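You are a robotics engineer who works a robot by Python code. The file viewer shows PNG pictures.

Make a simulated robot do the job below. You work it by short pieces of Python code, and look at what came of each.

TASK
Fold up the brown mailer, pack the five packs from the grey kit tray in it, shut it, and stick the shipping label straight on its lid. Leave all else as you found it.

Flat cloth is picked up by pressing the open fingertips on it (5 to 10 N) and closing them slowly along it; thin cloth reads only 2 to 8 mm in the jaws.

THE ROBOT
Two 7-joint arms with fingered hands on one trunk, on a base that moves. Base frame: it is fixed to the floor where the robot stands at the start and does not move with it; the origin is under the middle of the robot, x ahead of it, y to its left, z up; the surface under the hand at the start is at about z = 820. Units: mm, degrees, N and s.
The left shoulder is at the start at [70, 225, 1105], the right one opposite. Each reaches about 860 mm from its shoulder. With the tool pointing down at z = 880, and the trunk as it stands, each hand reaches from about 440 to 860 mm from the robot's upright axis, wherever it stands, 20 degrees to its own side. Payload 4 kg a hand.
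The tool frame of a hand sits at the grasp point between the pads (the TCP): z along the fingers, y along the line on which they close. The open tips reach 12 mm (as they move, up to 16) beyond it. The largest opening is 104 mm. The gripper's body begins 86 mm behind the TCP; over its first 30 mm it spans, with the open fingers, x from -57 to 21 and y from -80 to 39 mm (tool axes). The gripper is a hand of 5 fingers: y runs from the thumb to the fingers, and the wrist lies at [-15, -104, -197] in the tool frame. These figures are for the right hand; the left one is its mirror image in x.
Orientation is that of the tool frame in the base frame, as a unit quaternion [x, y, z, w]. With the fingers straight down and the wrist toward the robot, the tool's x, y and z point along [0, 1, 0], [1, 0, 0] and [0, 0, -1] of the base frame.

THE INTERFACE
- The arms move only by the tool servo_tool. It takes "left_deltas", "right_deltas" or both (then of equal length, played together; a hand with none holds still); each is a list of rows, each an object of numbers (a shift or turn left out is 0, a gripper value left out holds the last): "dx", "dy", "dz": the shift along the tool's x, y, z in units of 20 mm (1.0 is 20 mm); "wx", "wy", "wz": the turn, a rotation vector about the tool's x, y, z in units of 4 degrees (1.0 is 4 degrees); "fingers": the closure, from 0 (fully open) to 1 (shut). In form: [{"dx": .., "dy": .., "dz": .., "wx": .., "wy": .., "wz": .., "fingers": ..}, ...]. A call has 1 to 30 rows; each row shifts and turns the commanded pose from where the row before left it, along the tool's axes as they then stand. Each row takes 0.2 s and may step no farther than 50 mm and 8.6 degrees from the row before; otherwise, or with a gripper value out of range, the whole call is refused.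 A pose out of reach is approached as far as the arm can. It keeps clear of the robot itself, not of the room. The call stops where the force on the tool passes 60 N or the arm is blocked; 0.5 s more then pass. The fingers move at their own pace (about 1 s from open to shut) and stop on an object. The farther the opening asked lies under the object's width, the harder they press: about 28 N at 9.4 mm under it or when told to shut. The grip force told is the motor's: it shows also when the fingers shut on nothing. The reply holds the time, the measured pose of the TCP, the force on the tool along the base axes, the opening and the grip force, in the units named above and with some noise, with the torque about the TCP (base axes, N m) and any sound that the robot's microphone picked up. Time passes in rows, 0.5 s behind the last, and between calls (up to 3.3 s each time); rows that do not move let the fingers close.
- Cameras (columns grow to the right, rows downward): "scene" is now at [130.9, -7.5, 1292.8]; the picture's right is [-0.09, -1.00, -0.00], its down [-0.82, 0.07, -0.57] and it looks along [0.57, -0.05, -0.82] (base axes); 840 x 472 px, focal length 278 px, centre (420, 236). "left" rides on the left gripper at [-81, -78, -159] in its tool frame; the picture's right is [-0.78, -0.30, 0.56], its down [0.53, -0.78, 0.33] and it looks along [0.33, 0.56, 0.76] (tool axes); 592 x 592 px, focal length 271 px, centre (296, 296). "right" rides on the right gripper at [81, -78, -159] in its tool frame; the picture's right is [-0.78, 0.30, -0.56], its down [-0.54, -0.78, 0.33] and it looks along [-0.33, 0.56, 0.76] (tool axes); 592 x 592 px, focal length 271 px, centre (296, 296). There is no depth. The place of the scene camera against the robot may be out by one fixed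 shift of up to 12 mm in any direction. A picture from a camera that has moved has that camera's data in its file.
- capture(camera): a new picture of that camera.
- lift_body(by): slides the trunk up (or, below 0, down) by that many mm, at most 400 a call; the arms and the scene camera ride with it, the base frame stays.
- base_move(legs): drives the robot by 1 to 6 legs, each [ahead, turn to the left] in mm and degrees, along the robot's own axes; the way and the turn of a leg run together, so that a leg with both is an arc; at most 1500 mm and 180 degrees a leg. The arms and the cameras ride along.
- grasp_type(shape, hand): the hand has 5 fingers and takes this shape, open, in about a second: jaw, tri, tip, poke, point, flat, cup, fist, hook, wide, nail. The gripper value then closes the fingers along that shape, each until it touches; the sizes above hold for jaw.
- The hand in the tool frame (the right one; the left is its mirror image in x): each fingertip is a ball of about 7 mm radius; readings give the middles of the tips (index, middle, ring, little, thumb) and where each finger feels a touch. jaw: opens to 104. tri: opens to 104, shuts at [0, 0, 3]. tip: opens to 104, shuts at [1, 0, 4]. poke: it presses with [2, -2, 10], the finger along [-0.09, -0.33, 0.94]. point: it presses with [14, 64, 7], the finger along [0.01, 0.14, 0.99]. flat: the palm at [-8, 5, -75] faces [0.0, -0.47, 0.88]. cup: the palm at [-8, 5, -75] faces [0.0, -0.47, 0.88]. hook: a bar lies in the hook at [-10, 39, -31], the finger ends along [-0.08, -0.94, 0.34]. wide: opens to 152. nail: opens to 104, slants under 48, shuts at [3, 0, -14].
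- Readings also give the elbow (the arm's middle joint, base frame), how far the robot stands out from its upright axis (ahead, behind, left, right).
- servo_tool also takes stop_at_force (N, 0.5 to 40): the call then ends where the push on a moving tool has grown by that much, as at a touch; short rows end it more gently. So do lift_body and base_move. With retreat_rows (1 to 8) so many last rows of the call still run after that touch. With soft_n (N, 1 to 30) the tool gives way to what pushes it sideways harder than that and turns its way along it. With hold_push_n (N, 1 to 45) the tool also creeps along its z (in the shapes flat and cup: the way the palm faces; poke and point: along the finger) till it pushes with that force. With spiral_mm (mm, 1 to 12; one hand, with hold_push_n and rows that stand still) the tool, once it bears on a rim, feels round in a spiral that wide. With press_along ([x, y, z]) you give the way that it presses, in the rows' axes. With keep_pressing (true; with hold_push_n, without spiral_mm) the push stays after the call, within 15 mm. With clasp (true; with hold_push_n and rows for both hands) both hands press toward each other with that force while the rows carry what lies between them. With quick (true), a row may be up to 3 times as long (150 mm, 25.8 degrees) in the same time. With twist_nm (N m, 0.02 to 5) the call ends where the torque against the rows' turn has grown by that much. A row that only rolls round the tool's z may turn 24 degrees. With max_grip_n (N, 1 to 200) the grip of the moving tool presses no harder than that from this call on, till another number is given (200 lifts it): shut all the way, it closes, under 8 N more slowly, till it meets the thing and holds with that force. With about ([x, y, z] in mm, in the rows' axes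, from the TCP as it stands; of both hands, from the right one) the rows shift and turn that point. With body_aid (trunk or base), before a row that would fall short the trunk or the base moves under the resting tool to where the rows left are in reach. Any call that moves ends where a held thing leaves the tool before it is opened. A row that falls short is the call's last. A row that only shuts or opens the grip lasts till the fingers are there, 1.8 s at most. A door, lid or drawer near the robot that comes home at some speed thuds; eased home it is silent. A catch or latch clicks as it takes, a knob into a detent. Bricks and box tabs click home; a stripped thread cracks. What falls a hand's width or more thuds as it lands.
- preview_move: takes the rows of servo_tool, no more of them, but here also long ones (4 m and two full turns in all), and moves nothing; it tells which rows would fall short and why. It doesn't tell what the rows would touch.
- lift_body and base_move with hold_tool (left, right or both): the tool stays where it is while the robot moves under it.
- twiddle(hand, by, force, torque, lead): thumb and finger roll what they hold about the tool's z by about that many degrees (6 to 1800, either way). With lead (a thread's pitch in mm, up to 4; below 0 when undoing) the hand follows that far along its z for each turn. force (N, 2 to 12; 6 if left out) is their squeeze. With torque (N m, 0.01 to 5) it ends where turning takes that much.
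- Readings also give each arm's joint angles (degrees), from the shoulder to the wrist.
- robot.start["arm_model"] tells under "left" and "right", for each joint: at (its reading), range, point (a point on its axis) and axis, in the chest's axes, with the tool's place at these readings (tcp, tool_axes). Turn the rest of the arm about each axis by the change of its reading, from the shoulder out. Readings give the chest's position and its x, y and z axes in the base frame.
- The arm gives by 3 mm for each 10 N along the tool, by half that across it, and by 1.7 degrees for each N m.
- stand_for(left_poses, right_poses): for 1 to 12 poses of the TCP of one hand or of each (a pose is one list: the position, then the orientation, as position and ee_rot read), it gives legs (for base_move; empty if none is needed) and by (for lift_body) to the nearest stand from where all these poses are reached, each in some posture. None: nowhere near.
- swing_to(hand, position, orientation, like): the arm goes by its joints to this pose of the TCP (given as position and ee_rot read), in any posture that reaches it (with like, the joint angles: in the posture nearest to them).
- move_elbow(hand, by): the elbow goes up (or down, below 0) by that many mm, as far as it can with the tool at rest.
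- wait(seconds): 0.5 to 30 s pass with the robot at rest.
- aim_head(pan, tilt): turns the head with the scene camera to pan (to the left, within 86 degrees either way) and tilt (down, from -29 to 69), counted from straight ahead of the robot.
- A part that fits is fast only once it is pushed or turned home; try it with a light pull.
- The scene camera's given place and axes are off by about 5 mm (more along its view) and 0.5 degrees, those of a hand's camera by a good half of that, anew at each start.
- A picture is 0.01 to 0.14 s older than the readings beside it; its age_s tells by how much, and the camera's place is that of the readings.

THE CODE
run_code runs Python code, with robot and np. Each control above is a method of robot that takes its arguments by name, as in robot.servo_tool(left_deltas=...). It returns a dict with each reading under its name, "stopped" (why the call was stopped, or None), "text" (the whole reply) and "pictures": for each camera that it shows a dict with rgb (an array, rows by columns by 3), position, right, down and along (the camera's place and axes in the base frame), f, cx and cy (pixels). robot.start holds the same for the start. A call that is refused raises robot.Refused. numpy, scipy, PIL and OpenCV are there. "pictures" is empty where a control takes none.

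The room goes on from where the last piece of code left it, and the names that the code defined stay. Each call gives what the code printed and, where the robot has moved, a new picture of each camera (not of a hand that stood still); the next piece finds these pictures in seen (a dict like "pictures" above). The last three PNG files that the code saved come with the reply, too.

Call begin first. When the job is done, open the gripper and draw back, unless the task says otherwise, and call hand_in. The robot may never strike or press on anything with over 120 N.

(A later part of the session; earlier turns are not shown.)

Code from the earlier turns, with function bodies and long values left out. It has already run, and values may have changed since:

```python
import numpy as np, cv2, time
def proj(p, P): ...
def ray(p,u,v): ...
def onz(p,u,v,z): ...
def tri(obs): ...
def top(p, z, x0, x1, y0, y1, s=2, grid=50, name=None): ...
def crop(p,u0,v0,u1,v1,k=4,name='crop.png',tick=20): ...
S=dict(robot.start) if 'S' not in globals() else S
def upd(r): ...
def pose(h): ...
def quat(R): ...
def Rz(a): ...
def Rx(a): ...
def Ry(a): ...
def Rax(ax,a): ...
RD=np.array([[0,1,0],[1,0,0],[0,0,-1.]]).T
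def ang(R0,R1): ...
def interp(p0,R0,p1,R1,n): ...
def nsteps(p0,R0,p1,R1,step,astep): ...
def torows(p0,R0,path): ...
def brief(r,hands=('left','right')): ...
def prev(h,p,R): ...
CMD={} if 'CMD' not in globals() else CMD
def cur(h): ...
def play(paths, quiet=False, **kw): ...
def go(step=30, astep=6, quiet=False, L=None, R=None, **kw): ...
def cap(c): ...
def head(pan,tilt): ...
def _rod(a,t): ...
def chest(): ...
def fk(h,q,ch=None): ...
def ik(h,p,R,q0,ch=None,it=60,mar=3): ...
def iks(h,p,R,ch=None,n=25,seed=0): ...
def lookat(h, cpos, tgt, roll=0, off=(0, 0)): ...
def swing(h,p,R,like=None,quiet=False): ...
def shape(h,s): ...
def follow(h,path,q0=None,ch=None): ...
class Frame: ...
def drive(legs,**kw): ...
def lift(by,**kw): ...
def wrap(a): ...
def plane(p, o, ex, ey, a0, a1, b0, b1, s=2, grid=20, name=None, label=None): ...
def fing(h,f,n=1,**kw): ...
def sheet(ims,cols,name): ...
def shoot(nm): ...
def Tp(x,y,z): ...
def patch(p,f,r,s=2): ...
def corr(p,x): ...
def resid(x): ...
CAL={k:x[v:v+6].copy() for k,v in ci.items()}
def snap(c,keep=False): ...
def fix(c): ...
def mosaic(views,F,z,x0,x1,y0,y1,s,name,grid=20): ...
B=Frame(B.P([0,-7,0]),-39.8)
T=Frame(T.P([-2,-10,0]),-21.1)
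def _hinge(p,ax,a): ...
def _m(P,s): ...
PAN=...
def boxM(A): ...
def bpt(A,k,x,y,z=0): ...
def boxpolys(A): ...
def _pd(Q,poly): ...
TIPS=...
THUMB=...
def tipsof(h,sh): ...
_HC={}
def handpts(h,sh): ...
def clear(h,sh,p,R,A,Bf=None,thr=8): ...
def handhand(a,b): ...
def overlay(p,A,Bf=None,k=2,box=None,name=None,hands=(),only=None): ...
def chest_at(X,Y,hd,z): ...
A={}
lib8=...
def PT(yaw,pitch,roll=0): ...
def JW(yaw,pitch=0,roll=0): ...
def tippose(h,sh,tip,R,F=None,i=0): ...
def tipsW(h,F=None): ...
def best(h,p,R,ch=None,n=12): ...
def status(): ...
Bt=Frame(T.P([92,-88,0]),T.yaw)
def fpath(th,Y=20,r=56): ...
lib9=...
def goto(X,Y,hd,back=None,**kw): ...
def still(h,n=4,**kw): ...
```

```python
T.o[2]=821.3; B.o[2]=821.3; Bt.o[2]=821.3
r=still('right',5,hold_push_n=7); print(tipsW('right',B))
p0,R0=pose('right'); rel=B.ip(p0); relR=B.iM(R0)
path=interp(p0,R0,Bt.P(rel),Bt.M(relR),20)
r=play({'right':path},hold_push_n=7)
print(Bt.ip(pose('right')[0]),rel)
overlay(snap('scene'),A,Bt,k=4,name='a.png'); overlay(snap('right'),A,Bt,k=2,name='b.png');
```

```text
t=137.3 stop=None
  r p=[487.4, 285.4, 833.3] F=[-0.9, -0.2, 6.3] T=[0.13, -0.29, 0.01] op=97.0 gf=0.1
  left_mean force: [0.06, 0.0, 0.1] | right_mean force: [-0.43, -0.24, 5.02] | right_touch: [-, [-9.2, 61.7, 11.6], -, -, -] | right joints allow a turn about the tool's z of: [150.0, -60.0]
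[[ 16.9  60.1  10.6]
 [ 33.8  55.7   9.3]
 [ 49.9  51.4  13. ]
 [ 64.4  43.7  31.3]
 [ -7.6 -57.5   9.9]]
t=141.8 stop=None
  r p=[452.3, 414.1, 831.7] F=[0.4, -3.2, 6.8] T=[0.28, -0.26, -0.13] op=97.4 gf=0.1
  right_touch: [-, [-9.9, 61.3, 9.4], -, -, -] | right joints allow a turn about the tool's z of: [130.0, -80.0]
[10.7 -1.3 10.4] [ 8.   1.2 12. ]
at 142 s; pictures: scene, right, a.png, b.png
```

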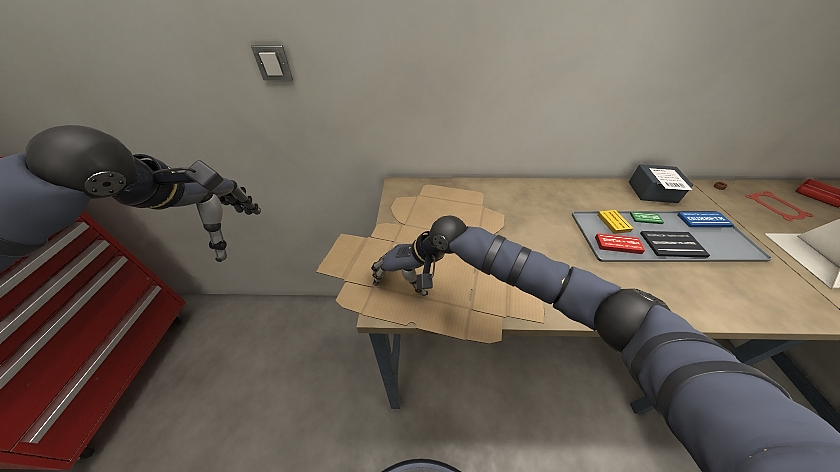

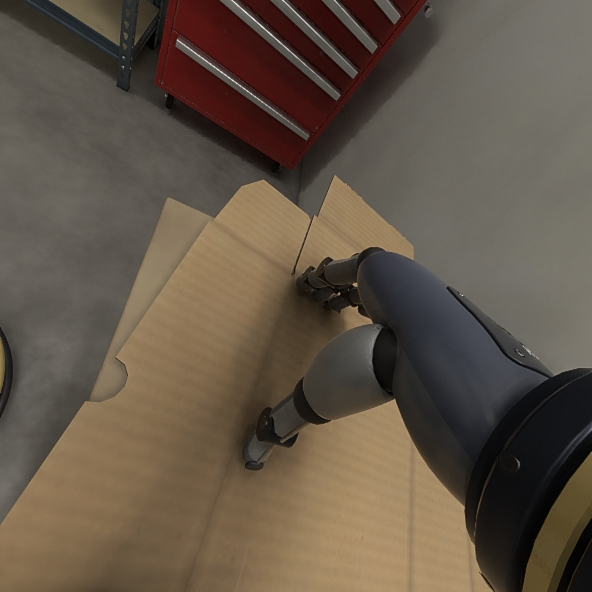

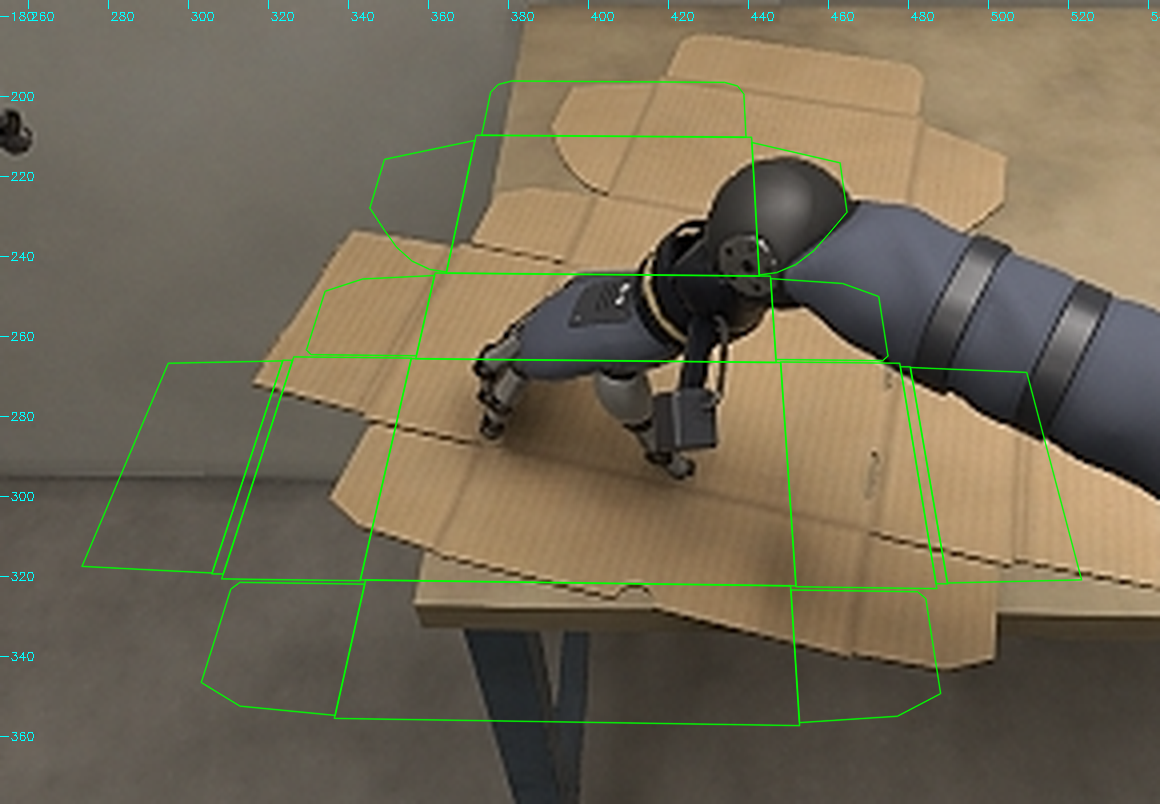

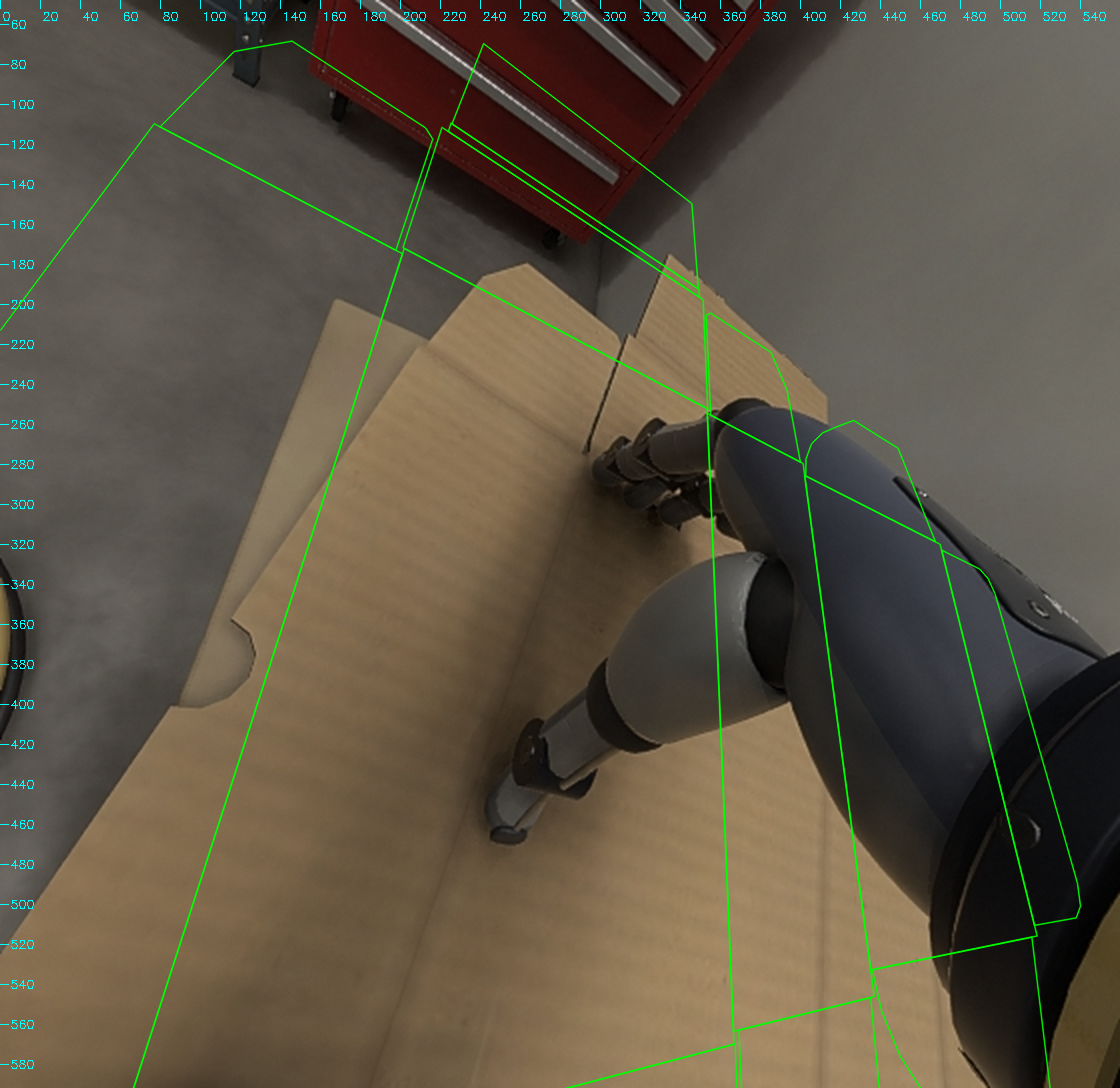

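```python
lib10 = r'''
from scipy.optimize import least_squares
from scipy.ndimage import map_coordinates
def _edges(A):
    E=[]
    kids={k:v for k,v in PAN.items() if v[0]}
    for k,v in PAN.items():
        P=np.array(v[4],float)
        for a,b in zip(P,np.roll(P,-1,0)):
            L=np.linalg.norm(b-a)
            if L<9: continue
            n=max(1,int(L/9))
            for f in (np.arange(n)+.5)/n:
                q=a+(b-a)*f; t=(b-a)/L; ok=True
                for k2,v2 in PAN.items():
                    if k2==k: continue
                    if _pd(np.array([[q[0],q[1],0]]),v2[4])[0]<(0.6):
                        ch=k2 if v2[0]==k else (k if v[0]==k2 else None)
                        if ch is None or ch!=k or abs(A.get(PAN[ch][1],0))<35: ok=False
                    elif _pd(np.array([[q[0],q[1],0]]),v2[4])[0]<3 and k2 in('sl','sr','efl','efr','ebl','ebr') and k in('sl','sr','efl','efr','ebl','ebr'):
                        if max(abs(A.get(x,0)) for x in (PAN[k][1],PAN[k2][1],PAN[k][0],PAN[k2][0]))<10: ok=False
                if ok: E.append((k,q,t))
    for sy in(1,-1):
        for sx in(1,-1):
            for xx in(30,41,52):
                for yy in(114,119): E.append(('floor',np.array([sx*xx,sy*yy],float),np.array([1.,0])))
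            for xx in(25.3,58): E.append(('floor',np.array([sx*xx,sy*116.5]),np.array([0,1.])))
    return E
def _W(E,A,Bf):
    M=boxM(A); P=np.array([M[k][:3,:2]@q+M[k][:3,3] for k,q,t in E]); D=np.array([M[k][:3,:2]@t for k,q,t in E])
    return Bf.P(P),D@Bf.R.T
def _vis(p,E,W,A,Bf,hands):
    c=Bf.ip(p['position']); Q=Bf.ip(W); M=boxM(A); ok=np.ones(len(W),bool); ks=np.array([e[0] for e in E])
    for k,v in PAN.items():
        Rm=M[k][:3,:3]; o=(c-M[k][:3,3])@Rm; q=(Q-M[k][:3,3])@Rm; t=o[2]/(o[2]-q[:,2]+1e-9)
        X=o+(q-o)*t[:,None]; X[:,2]=0; ok&=~((t>0)&(t<1-4/np.linalg.norm(q-o,axis=1))&(_pd(X,v[4])<1.0)&(ks!=k))
    d=W-p['position']; L=np.linalg.norm(d,axis=1); d/=L[:,None]
    for P,r in hands:
        e=P-p['position']; m=np.linalg.norm(e,axis=1)>r+25; e=e[m]; r=r[m]; s=d@e.T; dist2=(e*e).sum(1)[None]-s*s
        ok&=~((s>0)&(s<L[:,None]+5)&(dist2<(r[None]+5)**2)).any(1)
    H,Wd=p['rgb'].shape[:2]; uv=proj(p,W); ok&=(d@p['along']>0.2)&(uv[:,0]>6)&(uv[:,1]>6)&(uv[:,0]<Wd-6)&(uv[:,1]<H-6)
    return ok
def occl():
    out=[]
    for h in('left','right'):
        sh=S[h+'_shape']
        if sh not in TIPS or sh=='jaw': sh=float(np.clip(1-S[h+'_opening']/104,0,1))
        P,r,N=handpts(h,sh); p,R=pose(h); W=p+P@R.T; el=np.array(S[h+'_elbow']); wr=W[0]
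        fa=wr+(el-wr)*np.linspace(0,1,12)[:,None]; out.append((np.vstack([W,fa]),np.r_[r,np.linspace(42,55,12)]))
    return out
def snap(c):
    p=corr(cap(c),CAL[c]); p['cam']=c; p['occ']=occl(); return p
def fit(views,A,Bf,free=(),pose_free=True,rad=(8,5,3,2),only=None,verbose=True):
    A=dict(A); free=list(free); x=np.r_[Bf.o[:2],Bf.yaw,[A.get(k,0) for k in free]]; z=Bf.o[2]
    def un(x):
        A2=dict(A); A2.update(zip(free,x[3:])); return A2,Frame([x[0],x[1],z],x[2])
    G=[]
    for p in views:
        a=np.log(cv2.GaussianBlur(p['rgb'].astype(np.float32),(0,0),0.7)+15); G.append(np.stack([a[...,1],2.5*(a[...,0]-a[...,2])],0))
    for rd in rad:
        A2,F=un(x); E=_edges(A2)
        if only: E=[e for e in E if e[0] in only]
        W,D=_W(E,A2,F); ms=[]
        for p,g in zip(views,G):
            idx=np.where(_vis(p,E,W,A2,F,p.get('occ',[])))[0]
            if not len(idx): continue
            uv=proj(p,W[idx]); t=proj(p,W[idx]+D[idx])-uv; t/=np.linalg.norm(t,axis=1)[:,None]+1e-9; n=np.stack([-t[:,1],t[:,0]],1)
            s=np.arange(-rd-1,rd+1.01,0.25); prof=0
            for o in(-1.5,0,1.5):
                Q=uv[:,None]+n[:,None]*s[None,:,None]+t[:,None]*o-0.5
                prof=prof+np.stack([map_coordinates(c,[Q[...,1],Q[...,0]],order=1,mode='nearest') for c in g])/3
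            gr=np.linalg.norm(prof[:,:,8:]-prof[:,:,:-8],axis=0); ss=s[4:-4]; k=(gr*np.exp(-0.5*(ss/(1.2*rd))**2)).argmax(1); mg=gr[np.arange(len(k)),k]
            good=(mg>0.05)&(k>0)&(k<len(ss)-1); ms.append((p,idx[good],(uv+n*ss[k][:,None])[good],n[good]))
        x0=x.copy()
        def res(x):
            W,_=_W(E,*un(x)); return np.r_[np.concatenate([((proj(p,W[i])-u)*n).sum(1) for p,i,u,n in ms]),(x-x0)[:3]*(0.02 if pose_free else 50),(x-x0)[3:]*0.05]
        sol=least_squares(res,x,loss='cauchy',f_scale=max(0.6,rd/4)); x=sol.x
    A2,F=un(x); r=sol.fun[:-len(x)]
    if verbose:
        ks=[E[j][0] for p,i,u,n in ms for j in i]; ks=np.array(ks)
        print('fit T',T.ip(F.o)[:2],'yaw',round(F.yaw-T.yaw,1),{k:(round(float(A2[k]),1),int(((ks==k)&(abs(r)<1)).sum())) for k in free},'n',len(r),'inl',round((abs(r)<1).mean(),2))
    return {k:float(v) for k,v in A2.items()},F
def BT(X,Y,yaw): return Frame(T.P([X,Y,0]),T.yaw+yaw)
def sync(h):
    CMD.pop(h,None); still(h,2,quiet=True); CMD.pop(h,None)
def rel(h,d,F=None,**kw):
    p,R=cur(h); return go(**{h[0].upper():(p+(F or T).R@np.asarray(d,float),None)},**kw)
'''
open('lib10.py','w').write(lib10); exec(lib10)
rel('right',[0,0,70]); shape('right','wide'); still('right'); print(S['right_fingertips'])
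vs=[snap(c) for c in('scene','left','right')]
A,B=fit(vs,A,BT(160,-165,-15),rad=(16,12,8,5,3,2))
overlay(vs[0],A,k=4,name='a.png'); overlay(vs[2],A,k=2,name='b.png');
```

```text
t=143.2 stop=None
  r p=[451.0, 418.4, 897.1] F=[0.7, -0.1, -0.6] T=[-0.02, 0.0, -0.03] op=97.5 gf=0.1
  right joints allow a turn about the tool's z of: [110.0, -90.0]
right wide None [[5.7, 81.3, -13.9], [-11.1, 81.9, -11.8], [-27.5, 80.4, -13.1], [-43.6, 73.4, -32.1], [1.4, -83.5, -14.6]]
t=145.1 stop=None
  r p=[451.2, 418.1, 897.0] F=[-0.3, 0.3, -0.2] T=[-0.04, -0.03, 0.02] op=151.3 gf=0.2
  left_mean force: [0.28, 0.11, 0.25] | right_mean force: [0.01, -0.1, -0.14] | right joints allow a turn about the tool's z of: [110.0, -90.0]
[[5.7, 81.3, -13.9], [-11.2, 83.8, -13.6], [-28.5, 84.2, -16.7], [-44.5, 76.2, -36.6], [0.2, -83.7, -15.2]]
fit T [ 150.2 -156.6] yaw -13.9 {} n 343 inl 0.86
at 145 s; pictures: scene, right, a.png, b.png
```

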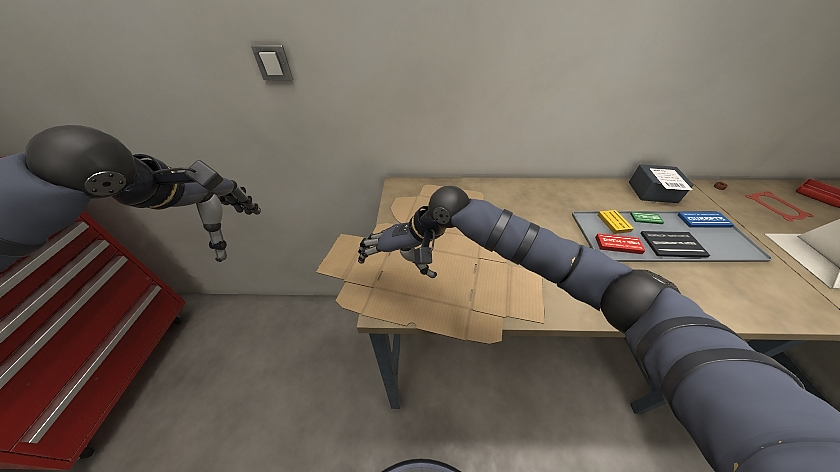

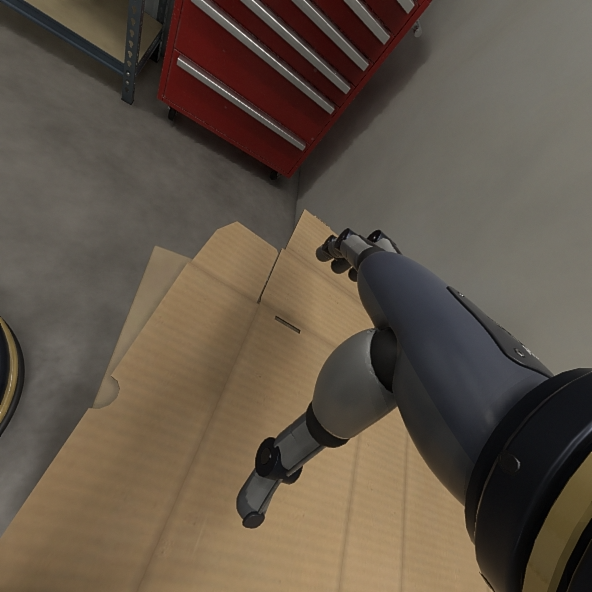

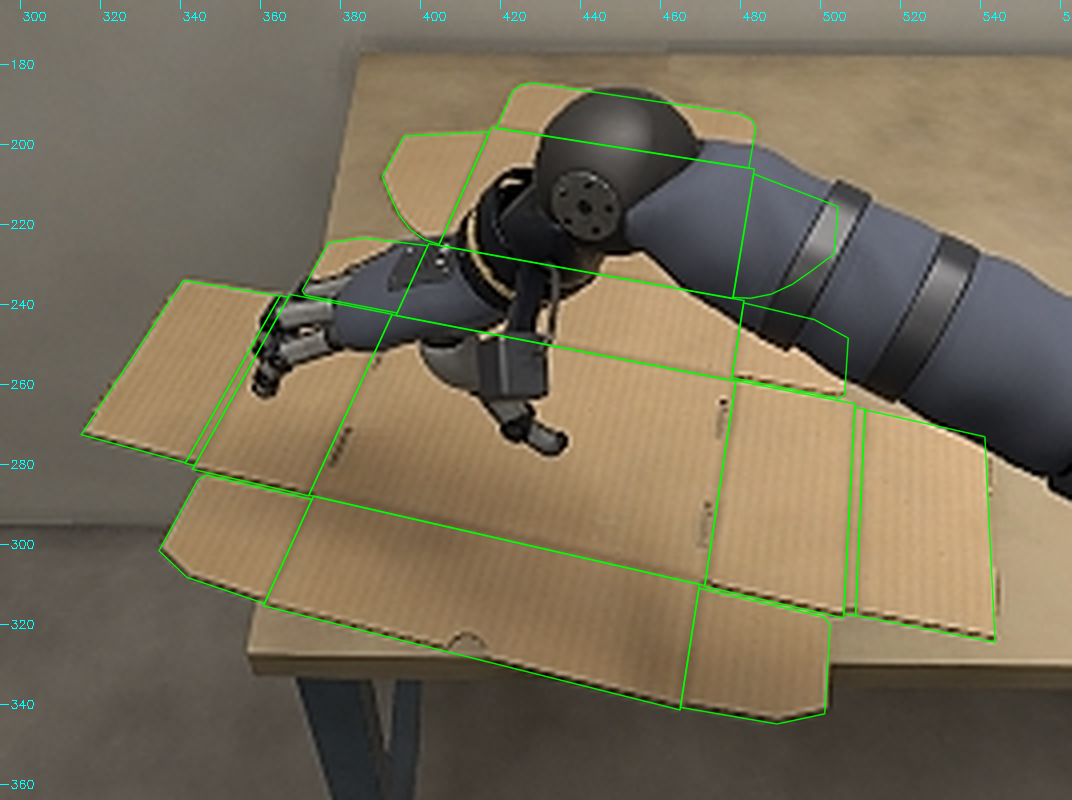

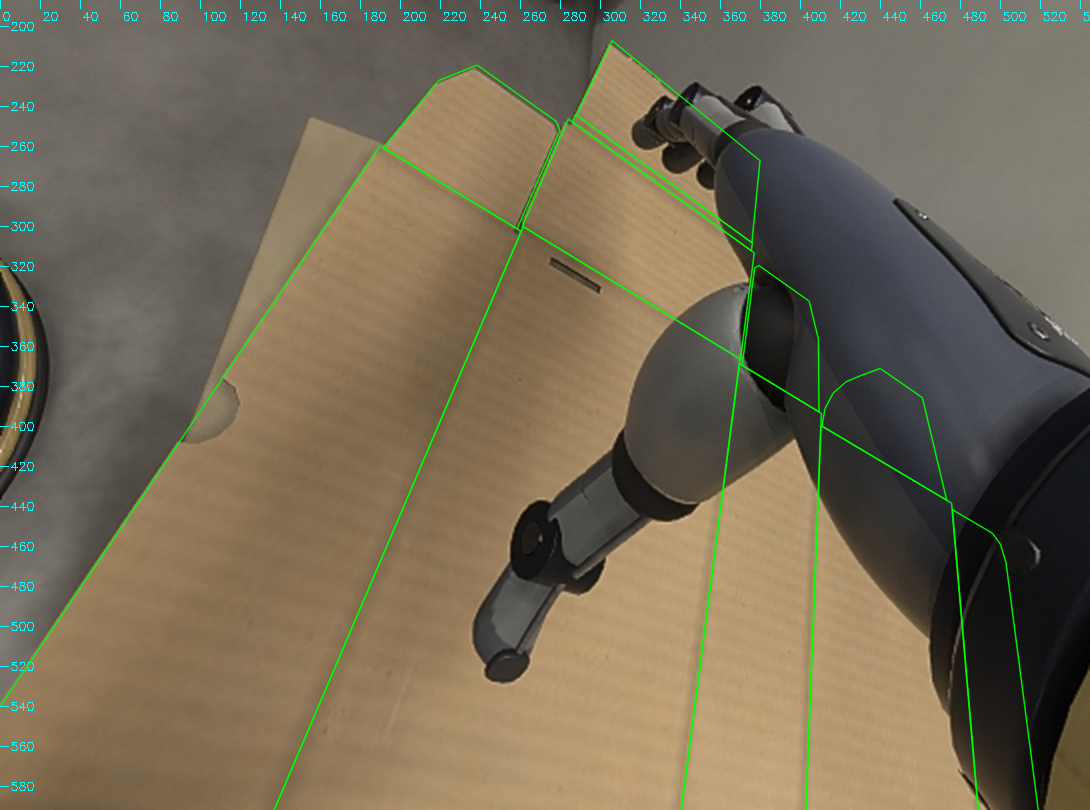

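```python
shape('right','jaw')
def padpose(h,xy,yaw,F,z=9,pitch=30):
    return tippose(h,'jaw',[xy[0],xy[1],z],JW(yaw,pitch),F,i=1)
for F in (B,Bt):
    l=padpose('left',(30,55),-35,F); r_=padpose('right',(30,-105),35,F)
    print(handhand(('left','jaw',*l),('right','jaw',*r_)),best('left',*l),best('right',*r_),clear('left','jaw',*l,A,F))
l=padpose('left',(30,55),-35,B,z=45); r_=padpose('right',(30,-105),35,B,z=45)
go(R=(*r_,0.0)); go(L=l); sync('left'); sync('right'); go(L=l,R=r_); status(); print(tipsW('left',B),tipsW('right',B))
```

```text
right jaw None [[6.5, 59.0, 2.8], [-10.9, 59.3, 2.6], [-27.5, 62.0, -0.9], [-42.7, 60.8, -21.2], [2.0, -60.4, 1.0]]
(119, 'indexT', 'indexT') (57, [51, 40, -85, 87, 51, -2, 10], 'el', [-164, 280, 222]) (35, [-5, 14, -14, 109, 17, -33, -4], 'el', [-364, -452, 65]) [('floor', 'thumb2', -9), ('f', 'thumb1', 1), ('efl', 'thumb1', 7), ('sl', 'thumb1', 6), ('table', 'thumb2', -8)]
(119, 'indexT', 'indexT') (36, [-3, 25, -16, 108, 48, -33, -28], 'el', [-368, 208, 83]) (35, [-4, 16, -19, 109, 31, -34, -18], 'el', [-356, -460, 67]) [('floor', 'thumb2', -9), ('f', 'thumb1', 1), ('efl', 'thumb1', 7), ('sl', 'thumb1', 6), ('table', 'middleT', 2)]
!! off right [-0.7  8.5 18.3] 1.6
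t=148.7 stop=None
  r p=[382.9, 250.5, 858.6] F=[1.4, 8.7, 34.0] T=[0.7, 1.34, -0.36] op=96.4 gf=0.0
  right_touch: [-, -, -, -, [11.4, -53.7, 10.9]] | right joints allow a turn about the tool's z of: [70.0, -50.0]
!! off left [ 0.6  0.7 18. ] 2.6
t=151.6 stop=None
  l p=[500.6, 408.9, 858.3] F=[-2.3, 6.6, 30.5] T=[2.42, 0.84, 0.03] op=103.7 gf=0.1
  left_touch: [-, -, -, -, [1.1, -83.2, -1.6]] | right_touch: [-, -, -, -, [-8.7, -75.1, 1.9]] | left joints allow a turn about the tool's z of: [0.0, -80.0]
t=154.6 stop=stopped in row 1 (right hand): the force on the tool passed its limit at 62 N (the readings are from after the stop); the commanded pose is now the measured one
  l p=[508.9, 398.3, 861.2] F=[1.7, -5.9, 12.4] T=[0.68, 0.36, 0.08] op=103.8 gf=0.1
  r p=[390.8, 242.6, 860.8] F=[5.6, 2.6, 12.7] T=[0.18, 0.79, -0.21] op=100.4 gf=0.1
  left_touch: [-, -, -, -, [-2.3, -84.2, -3.2]] | right_touch: [-, -, -, -, [1.1, -83.9, -2.4]] | left joints allow a turn about the tool's z of: [0.0, 0.0] | right joints allow a turn about the tool's z of: [70.0, -50.0] | stops so far: 1, the hardest at 62 N | stopped in row 1 (right hand): the force on the tool passed its limit at 62 N (the readings are from after the stop); the commanded pose is now the measured one
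robot T [-430.6 -150.1] 1.2 chest z 1206.1
  left T [161.2 -83.6  39.9] q [52.4, 42.0, -77.0, 92.6, 61.5, -11.5, 0.8] el [-165.5  285.7  230. ] jaw
  right T [ 107.1 -271.4   39.5] q [12.8, 39.4, -38.3, 116.9, 1.8, -41.9, 42.3] el [-277.8 -571.2  134.6] jaw
[[ 32.5  38.8  66.1]
 [ 43.1  52.   65.7]
 [ 52.5  67.1  69.3]
 [ 49.7  85.9  84.9]
 [-64.9 113.5   8.3]] [[  24.9  -88.6   62.8]
 [  34.1 -102.3   62.5]
 [  41.5 -117.    65.9]
 [  41.6 -135.8   81.6]
 [ -70.3 -161.8    8.7]]
at 155 s; hardest force stop 62 N; pictures: scene, right, left
```

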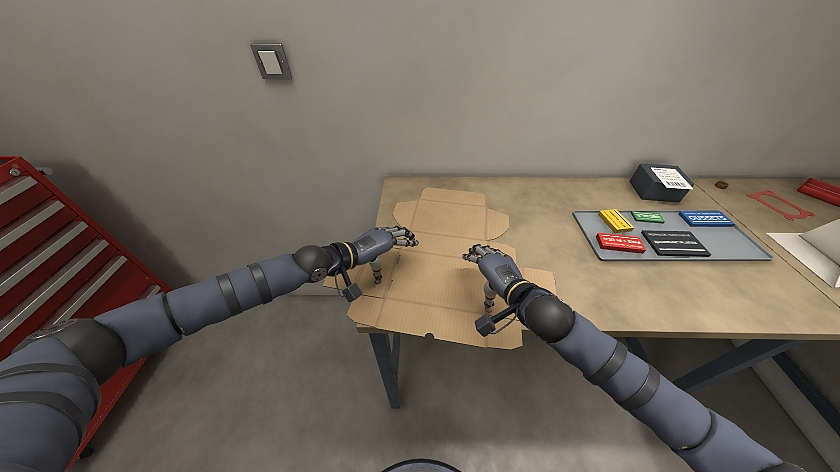

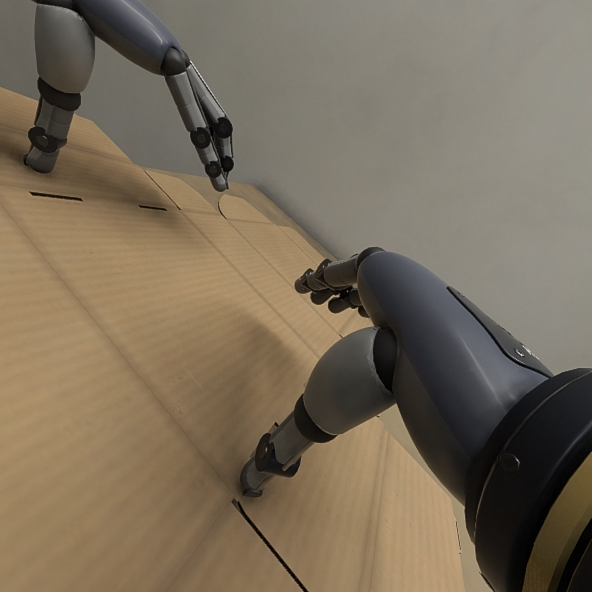

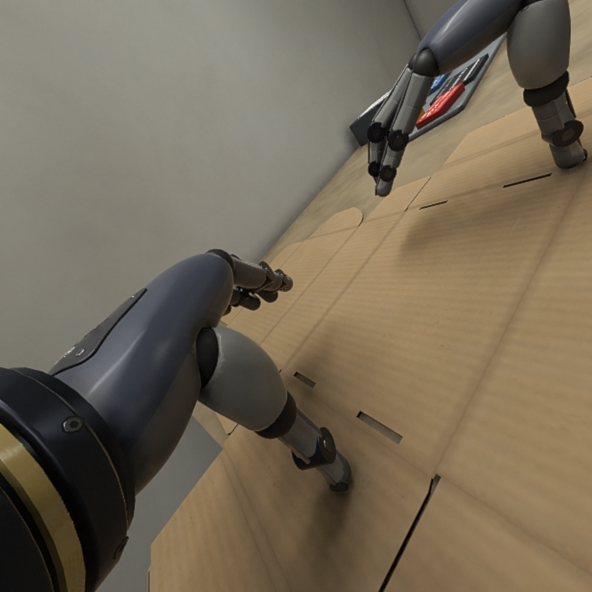

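```python
pl,Rl=pose('left'); pr_,Rr_=pose('right')
go(L=(pl+[0,0,60],None),R=(pr_+[0,0,60],None))
lib11 = r'''
TIPS['wide']=[[5.7,81.3,-14],[-11,83,-13],[-28,83,-16],[-44,76,-36],[0,-84,-15]]; THUMB['wide']=[[5,-48,-55],[2,-70,-30]]
FCMD={'left':0.0,'right':0.0} if 'FCMD' not in globals() else FCMD
def shp(h,f=None):
    s=S[h+'_shape']
    if s in('jaw','tri','tip','nail'): return float(f) if f is not None else float(np.clip(1-S[h+'_opening']/104,0,1))
    return s if s in TIPS else 0.0
def tabclear(h,sh,p,R):
    P,r,N=handpts(h,sh); Q=T.ip(p+P@R.T)
    e=np.maximum(np.array([0,-1270,-32])-Q,Q-[594,0,0]); d=np.linalg.norm(np.maximum(e,0),axis=1)+np.minimum(e.max(1),0)-r
    d=np.minimum(d,594-Q[:,0]-r-10); i=d.argmin(); return d[i],str(N[i])
_play=play if '_play' not in globals() else _play
def play(paths,quiet=False,minclear=None,**kw):
    if minclear is None: minclear=-12 if ('stop_at_force' in kw or 'hold_push_n' in kw) else -3
    for h,pa in paths.items():
        f=None; d0=tabclear(h,shp(h),*cur(h))[0]
        for it in pa:
            if len(it)>2 and it[2] is not None: f=it[2]
            d,n=tabclear(h,shp(h,f),it[0],it[1])
            if d<min(minclear,d0-1): raise RuntimeError('guard: %s %s would be %.0f mm from the bench'%(h,n,d))
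    return _play(paths,quiet=quiet,**kw)
def scan(h,path,A,sh=None,Bf=None,thr=5):
    w={}
    for i,it in enumerate(path):
        Ai=A[i] if isinstance(A,list) else A
        s=sh if sh is not None else shp(h,it[2] if len(it)>2 else None)
        for k,n,d in clear(h,s,it[0],it[1],Ai,Bf,thr):
            if k not in w or d<w[k][1]: w[k]=(n,d,i)
    return w
def line(h,p,R,step=30,astep=6):
    p0,R0=cur(h); p=p0 if p is None else np.asarray(p,float); R=R0 if R is None else R
    return interp(p0,R0,p,R,nsteps(p0,R0,p,R,step,astep))
def pv(h,path):
    k=max(1,int(np.ceil(len(path)/30))); pa=path[::-1][::k][::-1]
    r=robot.preview_move(**{h+'_deltas':torows(*cur(h),[(a[0],a[1]) for a in pa])}); t=r['text'].split('\n')
    ok='every row is in reach' in t[0]; print('preview',h,'OK' if ok else ' | '.join(l for l in t if 'fingertips' not in l)); return ok
def look(free=(),cams=('scene','left','right'),rad=(8,5,3,2),pose_free=True,show=True,k=(4,2,2),**kw):
    global A,B,VS
    VS=[snap(c) for c in cams]; A,B=fit(VS,A,B,free,pose_free,rad,**kw)
    if show: draw(k)
def draw(k=(4,2,2)):
    for p,nm in zip(VS,('a.png','b.png','c.png')): overlay(p,A,k=4 if p['cam']=='scene' else 2,name=nm)
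'''
open('lib11.py','w').write(lib11); exec(lib11)
shape('left','flat'); shape('right','flat'); sync('left'); sync('right')
print(S['left_fingertips'],S['right_fingertips'])
B=BT(135,-165,-11); look(rad=(16,12,8,5,3,2))
```

```text
t=155.5 stop=None
  l p=[504.6, 400.7, 913.4] F=[0.1, -0.2, -0.1] T=[0.0, 0.03, 0.03] op=98.4 gf=0.0
  r p=[390.7, 241.3, 913.8] F=[0.0, -1.3, 0.0] T=[0.03, 0.0, 0.0] op=96.4 gf=0.1
  left joints allow a turn about the tool's z of: [0.0, -130.0] | right joints allow a turn about the tool's z of: [90.0, -50.0] | stops so far: 1, the hardest at 62 N
left flat None [[-11.2, 93.4, -19.7], [11.1, 101.1, -14.7], [32.4, 92.1, -18.2], [53.5, 73.1, -32.0], [-46.9, 51.9, -45.4]]
right flat None [[10.7, 92.5, -20.0], [-10.7, 101.4, -13.2], [-31.8, 90.7, -18.0], [-52.3, 69.7, -29.5], [48.9, 51.2, -44.8]]
[[-12.2, 95.8, -24.3], [9.7, 106.1, -19.3], [31.8, 96.2, -23.8], [54.0, 72.8, -33.1], [-39.7, 55.7, -46.7]] [[11.5, 93.0, -20.6], [-10.3, 102.8, -15.1], [-31.3, 97.1, -24.6], [-54.8, 74.2, -34.2], [40.6, 55.4, -46.2]]
fit T [ 131.8 -188. ] yaw -9.5 {} n 377 inl 0.85
at 159 s; pictures: scene, right, left, a.png, b.png, c.png
```

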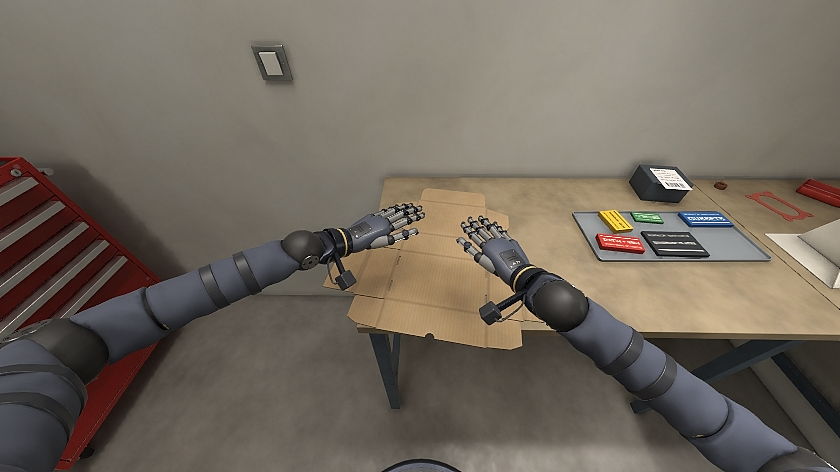

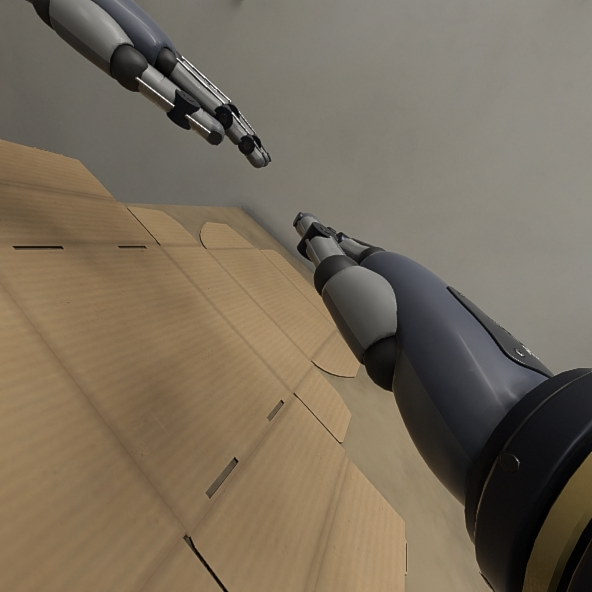

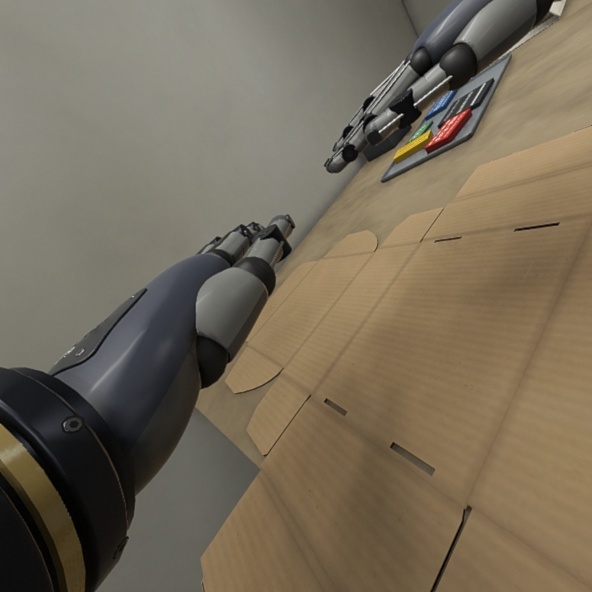

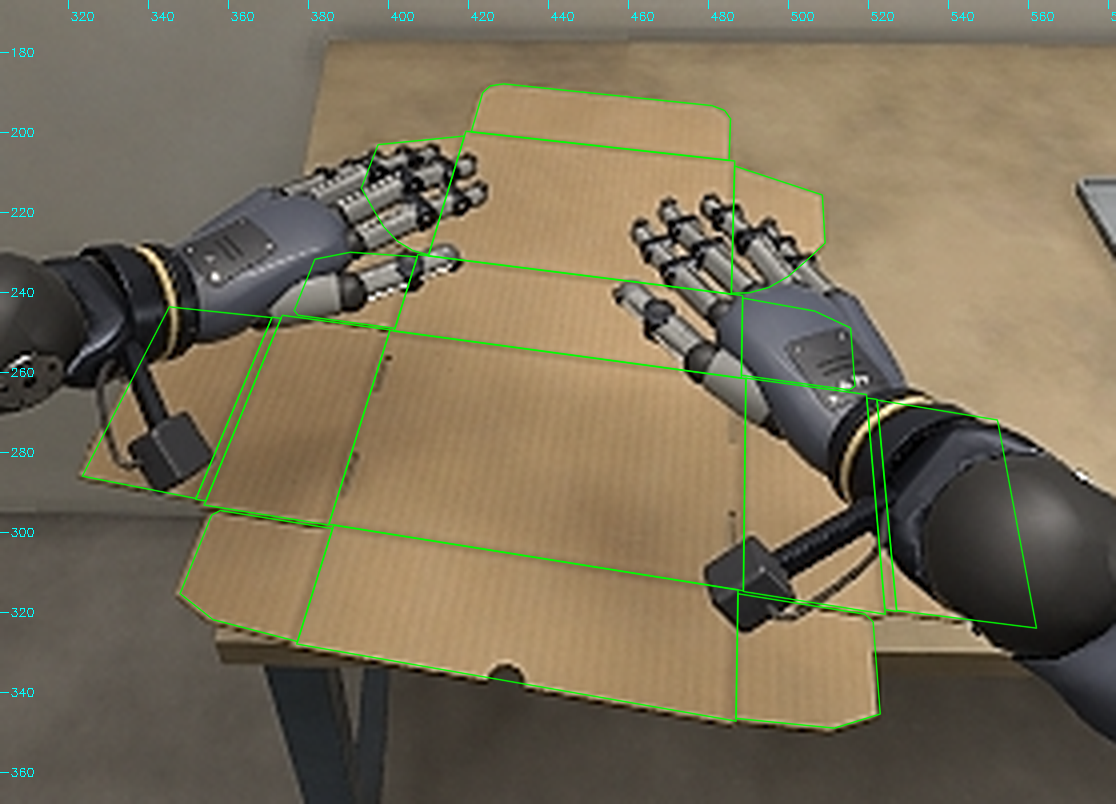

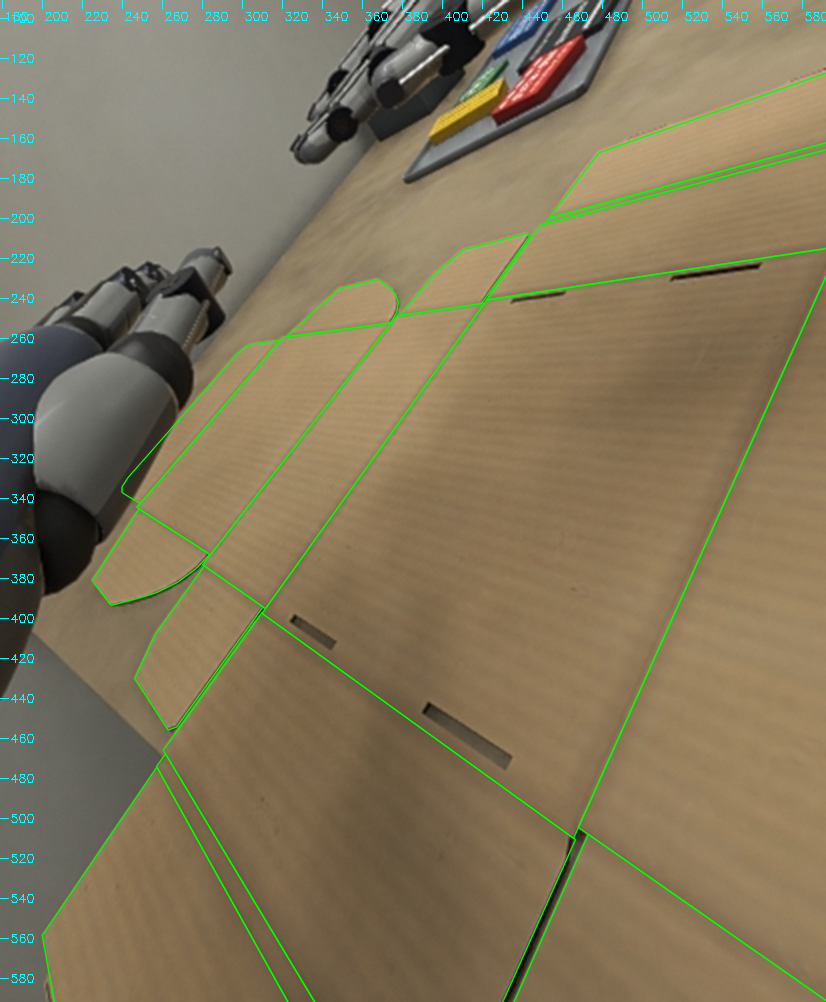

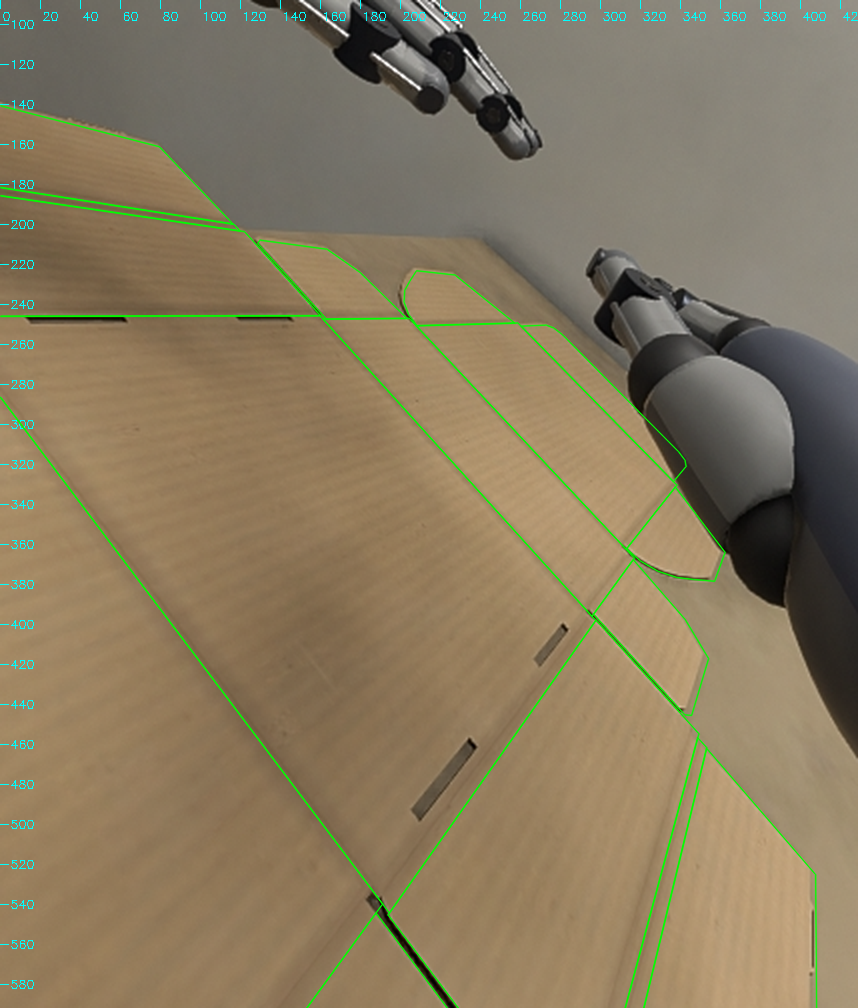

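```python
def tipnow(h,tip,R,F=None,i=0):
    F=F or B; t=np.array(S[h+'_fingertips'][i]); Rw=F.M(R); return F.P(tip)-Rw@t,Rw
TIPS['flat']=[[12,95,-22],[-10,104,-17],[-31,96,-24],[-54,73,-33],[41,55,-46]]; _HC.clear()
l=tipnow('left',(40,55,25),JW(-35,0),i=1); r_=tipnow('right',(40,-105,25),JW(35,0),i=1)
sl=scan('left',line('left',*l),A); sr=scan('right',line('right',*r_),A); print(sl,sr,handhand(('left','flat',*l),('right','flat',*r_)))
assert not sl and not sr
go(L=l,R=r_,step=20); sync('left'); sync('right'); print(tipsW('left',B),tipsW('right',B))
for h in('left','right'):
    rel(h,[0,0,-24],step=2,stop_at_force=3); print(tipsW(h,B))
```

```text
{} {} (118, 'thumbT', 'thumbT')
t=160.6 stop=None
  l p=[455.3, 433.0, 824.0] F=[-0.5, -0.3, -0.2] T=[-0.01, -0.01, -0.03] op=96.0 gf=0.1
  r p=[322.7, 203.2, 832.1] F=[-0.2, 0.2, 0.7] T=[-0.01, 0.0, -0.01] op=0.0 gf=0.0
  left joints allow a turn about the tool's z of: [170.0, -100.0] | right joints allow a turn about the tool's z of: [80.0, -200.0] | stops so far: 1, the hardest at 62 N
[[ 19.7  45.5  27. ]
 [ 40.7  57.5  22.1]
 [ 46.9  81.1  26.6]
 [ 39.1 113.6  35.3]
 [-28.9  45.9  49.3]] [[  20.6  -91.9   31.5]
 [  41.1 -104.1   26. ]
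 [  48.5 -124.6   35.5]
 [  44.1 -156.7   47.5]
 [ -26.9  -89.7   57.1]]
t=164.9 stop=stopped in row 12 (left hand): the force on the tool changed by as much as was asked; the commanded pose now lies on the row's line, as far along as the tool got
  l p=[456.9, 431.5, 807.8] F=[-1.1, 1.0, 1.3] T=[-0.15, -0.11, 0.02] op=96.0 gf=0.0
  left_touch: [-, [11.6, 106.0, -13.8], -, -, -] | left joints allow a turn about the tool's z of: [170.0, -160.0] | stops so far: 1, the hardest at 62 N | stopped in row 12 (left hand): the force on the tool changed by as much as was asked; the commanded pose now lies on the row's line, as far along as the tool got
[[ 21.3  44.9  11.6]
 [ 42.4  58.4   6.6]
 [ 48.6  80.5  11.3]
 [ 40.  112.   20.5]
 [-27.6  45.5  33.5]]
t=167.9 stop=None
  r p=[323.8, 202.0, 808.6] F=[-0.1, 0.3, 0.0] T=[-0.04, 0.0, -0.01] op=0.0 gf=0.1
  left_touch: [-, [9.9, 107.0, -14.8], -, -, -] | right joints allow a turn about the tool's z of: [100.0, -200.0] | stops so far: 1, the hardest at 62 N
[[  23.4  -92.     8.3]
 [  44.7 -102.9    8.5]
 [  49.7 -125.3   12.2]
 [  46.2 -157.1   24.6]
 [ -25.8  -90.4   33.7]]
at 168 s; pictures: scene, right, left
```

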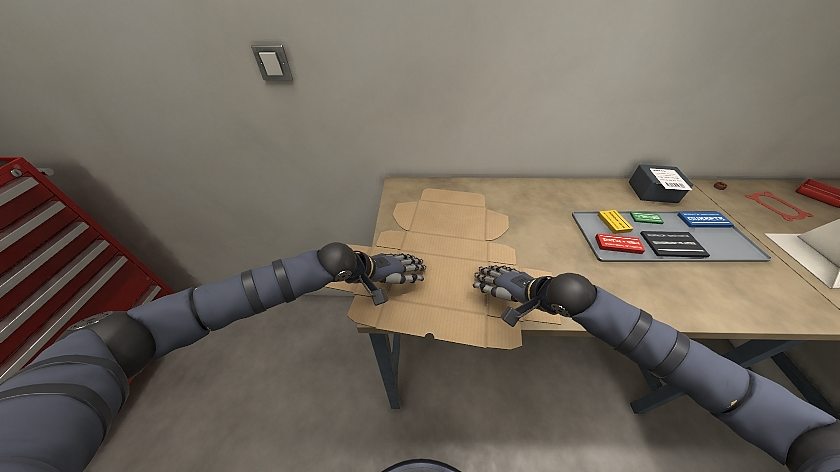

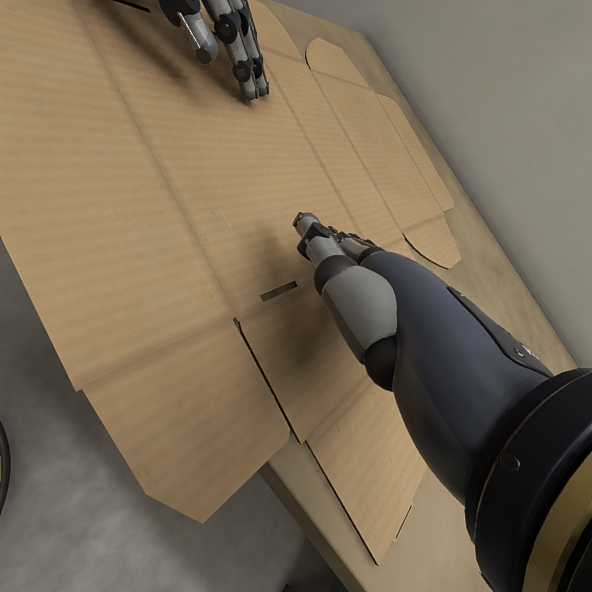

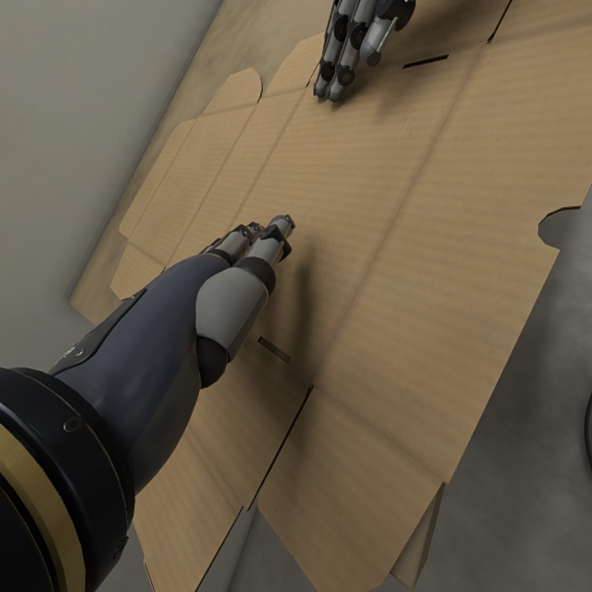

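```python
CMD.clear()
r=play({h:[cur(h)]*5 for h in('left','right')},hold_push_n=4,press_along=[0,0,1])
print(tipsW('left',B),tipsW('right',B))
def carry(hs,F0,F1,n,**kw):
    pa={h:[] for h in hs}
    for k in range(1,n+1):
        F=Frame(F0.o+(F1.o-F0.o)*k/n,F0.yaw+(F1.yaw-F0.yaw)*k/n)
        for h in hs:
            p,R=cur(h); pa[h].append((F.P(F0.ip(p)),F.M(F0.iM(R))))
    return play(pa,**kw)
Bt=BT(92,-88,0)
r=carry(('left','right'),B,Bt,20,hold_push_n=4,press_along=[0,0,1])
B=Bt; look(rad=(16,12,8,5,3,2))
```

```text
t=169.4 stop=None
  l p=[455.3, 431.7, 807.3] F=[0.0, -0.8, 2.4] T=[-0.29, -0.16, 0.03] op=96.0 gf=0.1
  r p=[324.5, 201.7, 807.1] F=[-1.2, 0.0, 5.9] T=[-0.02, -0.5, -0.05] op=0.0 gf=0.1
  left_mean force: [0.18, 0.5, 2.58] | left_touch: [-, [11.6, 107.0, -15.1], -, -, -] | right_mean force: [-0.45, 0.07, 2.5] | right_touch: [-, [-11.5, 105.7, -14.3], -, -, -] | left joints allow a turn about the tool's z of: [160.0, -110.0] | right joints allow a turn about the tool's z of: [100.0, -200.0] | stops so far: 1, the hardest at 62 N
[[ 20.   44.6  11.5]
 [ 42.7  57.4   8.2]
 [ 47.2  80.2  10.9]
 [ 38.9 112.8  20.2]
 [-28.8  45.2  33.5]] [[  23.9  -92.     7.9]
 [  46.3 -103.9    6.4]
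 [  50.2 -125.4   12. ]
 [  46.5 -157.2   24.2]
 [ -25.6  -90.6   32.8]]
t=173.9 stop=None
  l p=[435.1, 538.9, 807.5] F=[0.3, -0.2, 3.3] T=[-0.29, -0.27, -0.08] op=96.0 gf=0.1
  r p=[343.0, 290.7, 807.3] F=[-0.2, -2.7, 4.6] T=[0.08, -0.47, -0.23] op=0.0 gf=0.0
  left_touch: [-, [10.9, 105.9, -14.5], -, -, -] | right_touch: [-, [-10.3, 105.0, -12.9], -, -, -] | left joints allow a turn about the tool's z of: [190.0, -90.0] | right joints allow a turn about the tool's z of: [100.0, -200.0] | stops so far: 1, the hardest at 62 N
fit T [ 101.1 -104.7] yaw -0.1 {} n 104 inl 0.62
at 174 s; pictures: scene, right, left, a.png, b.png, c.png
```

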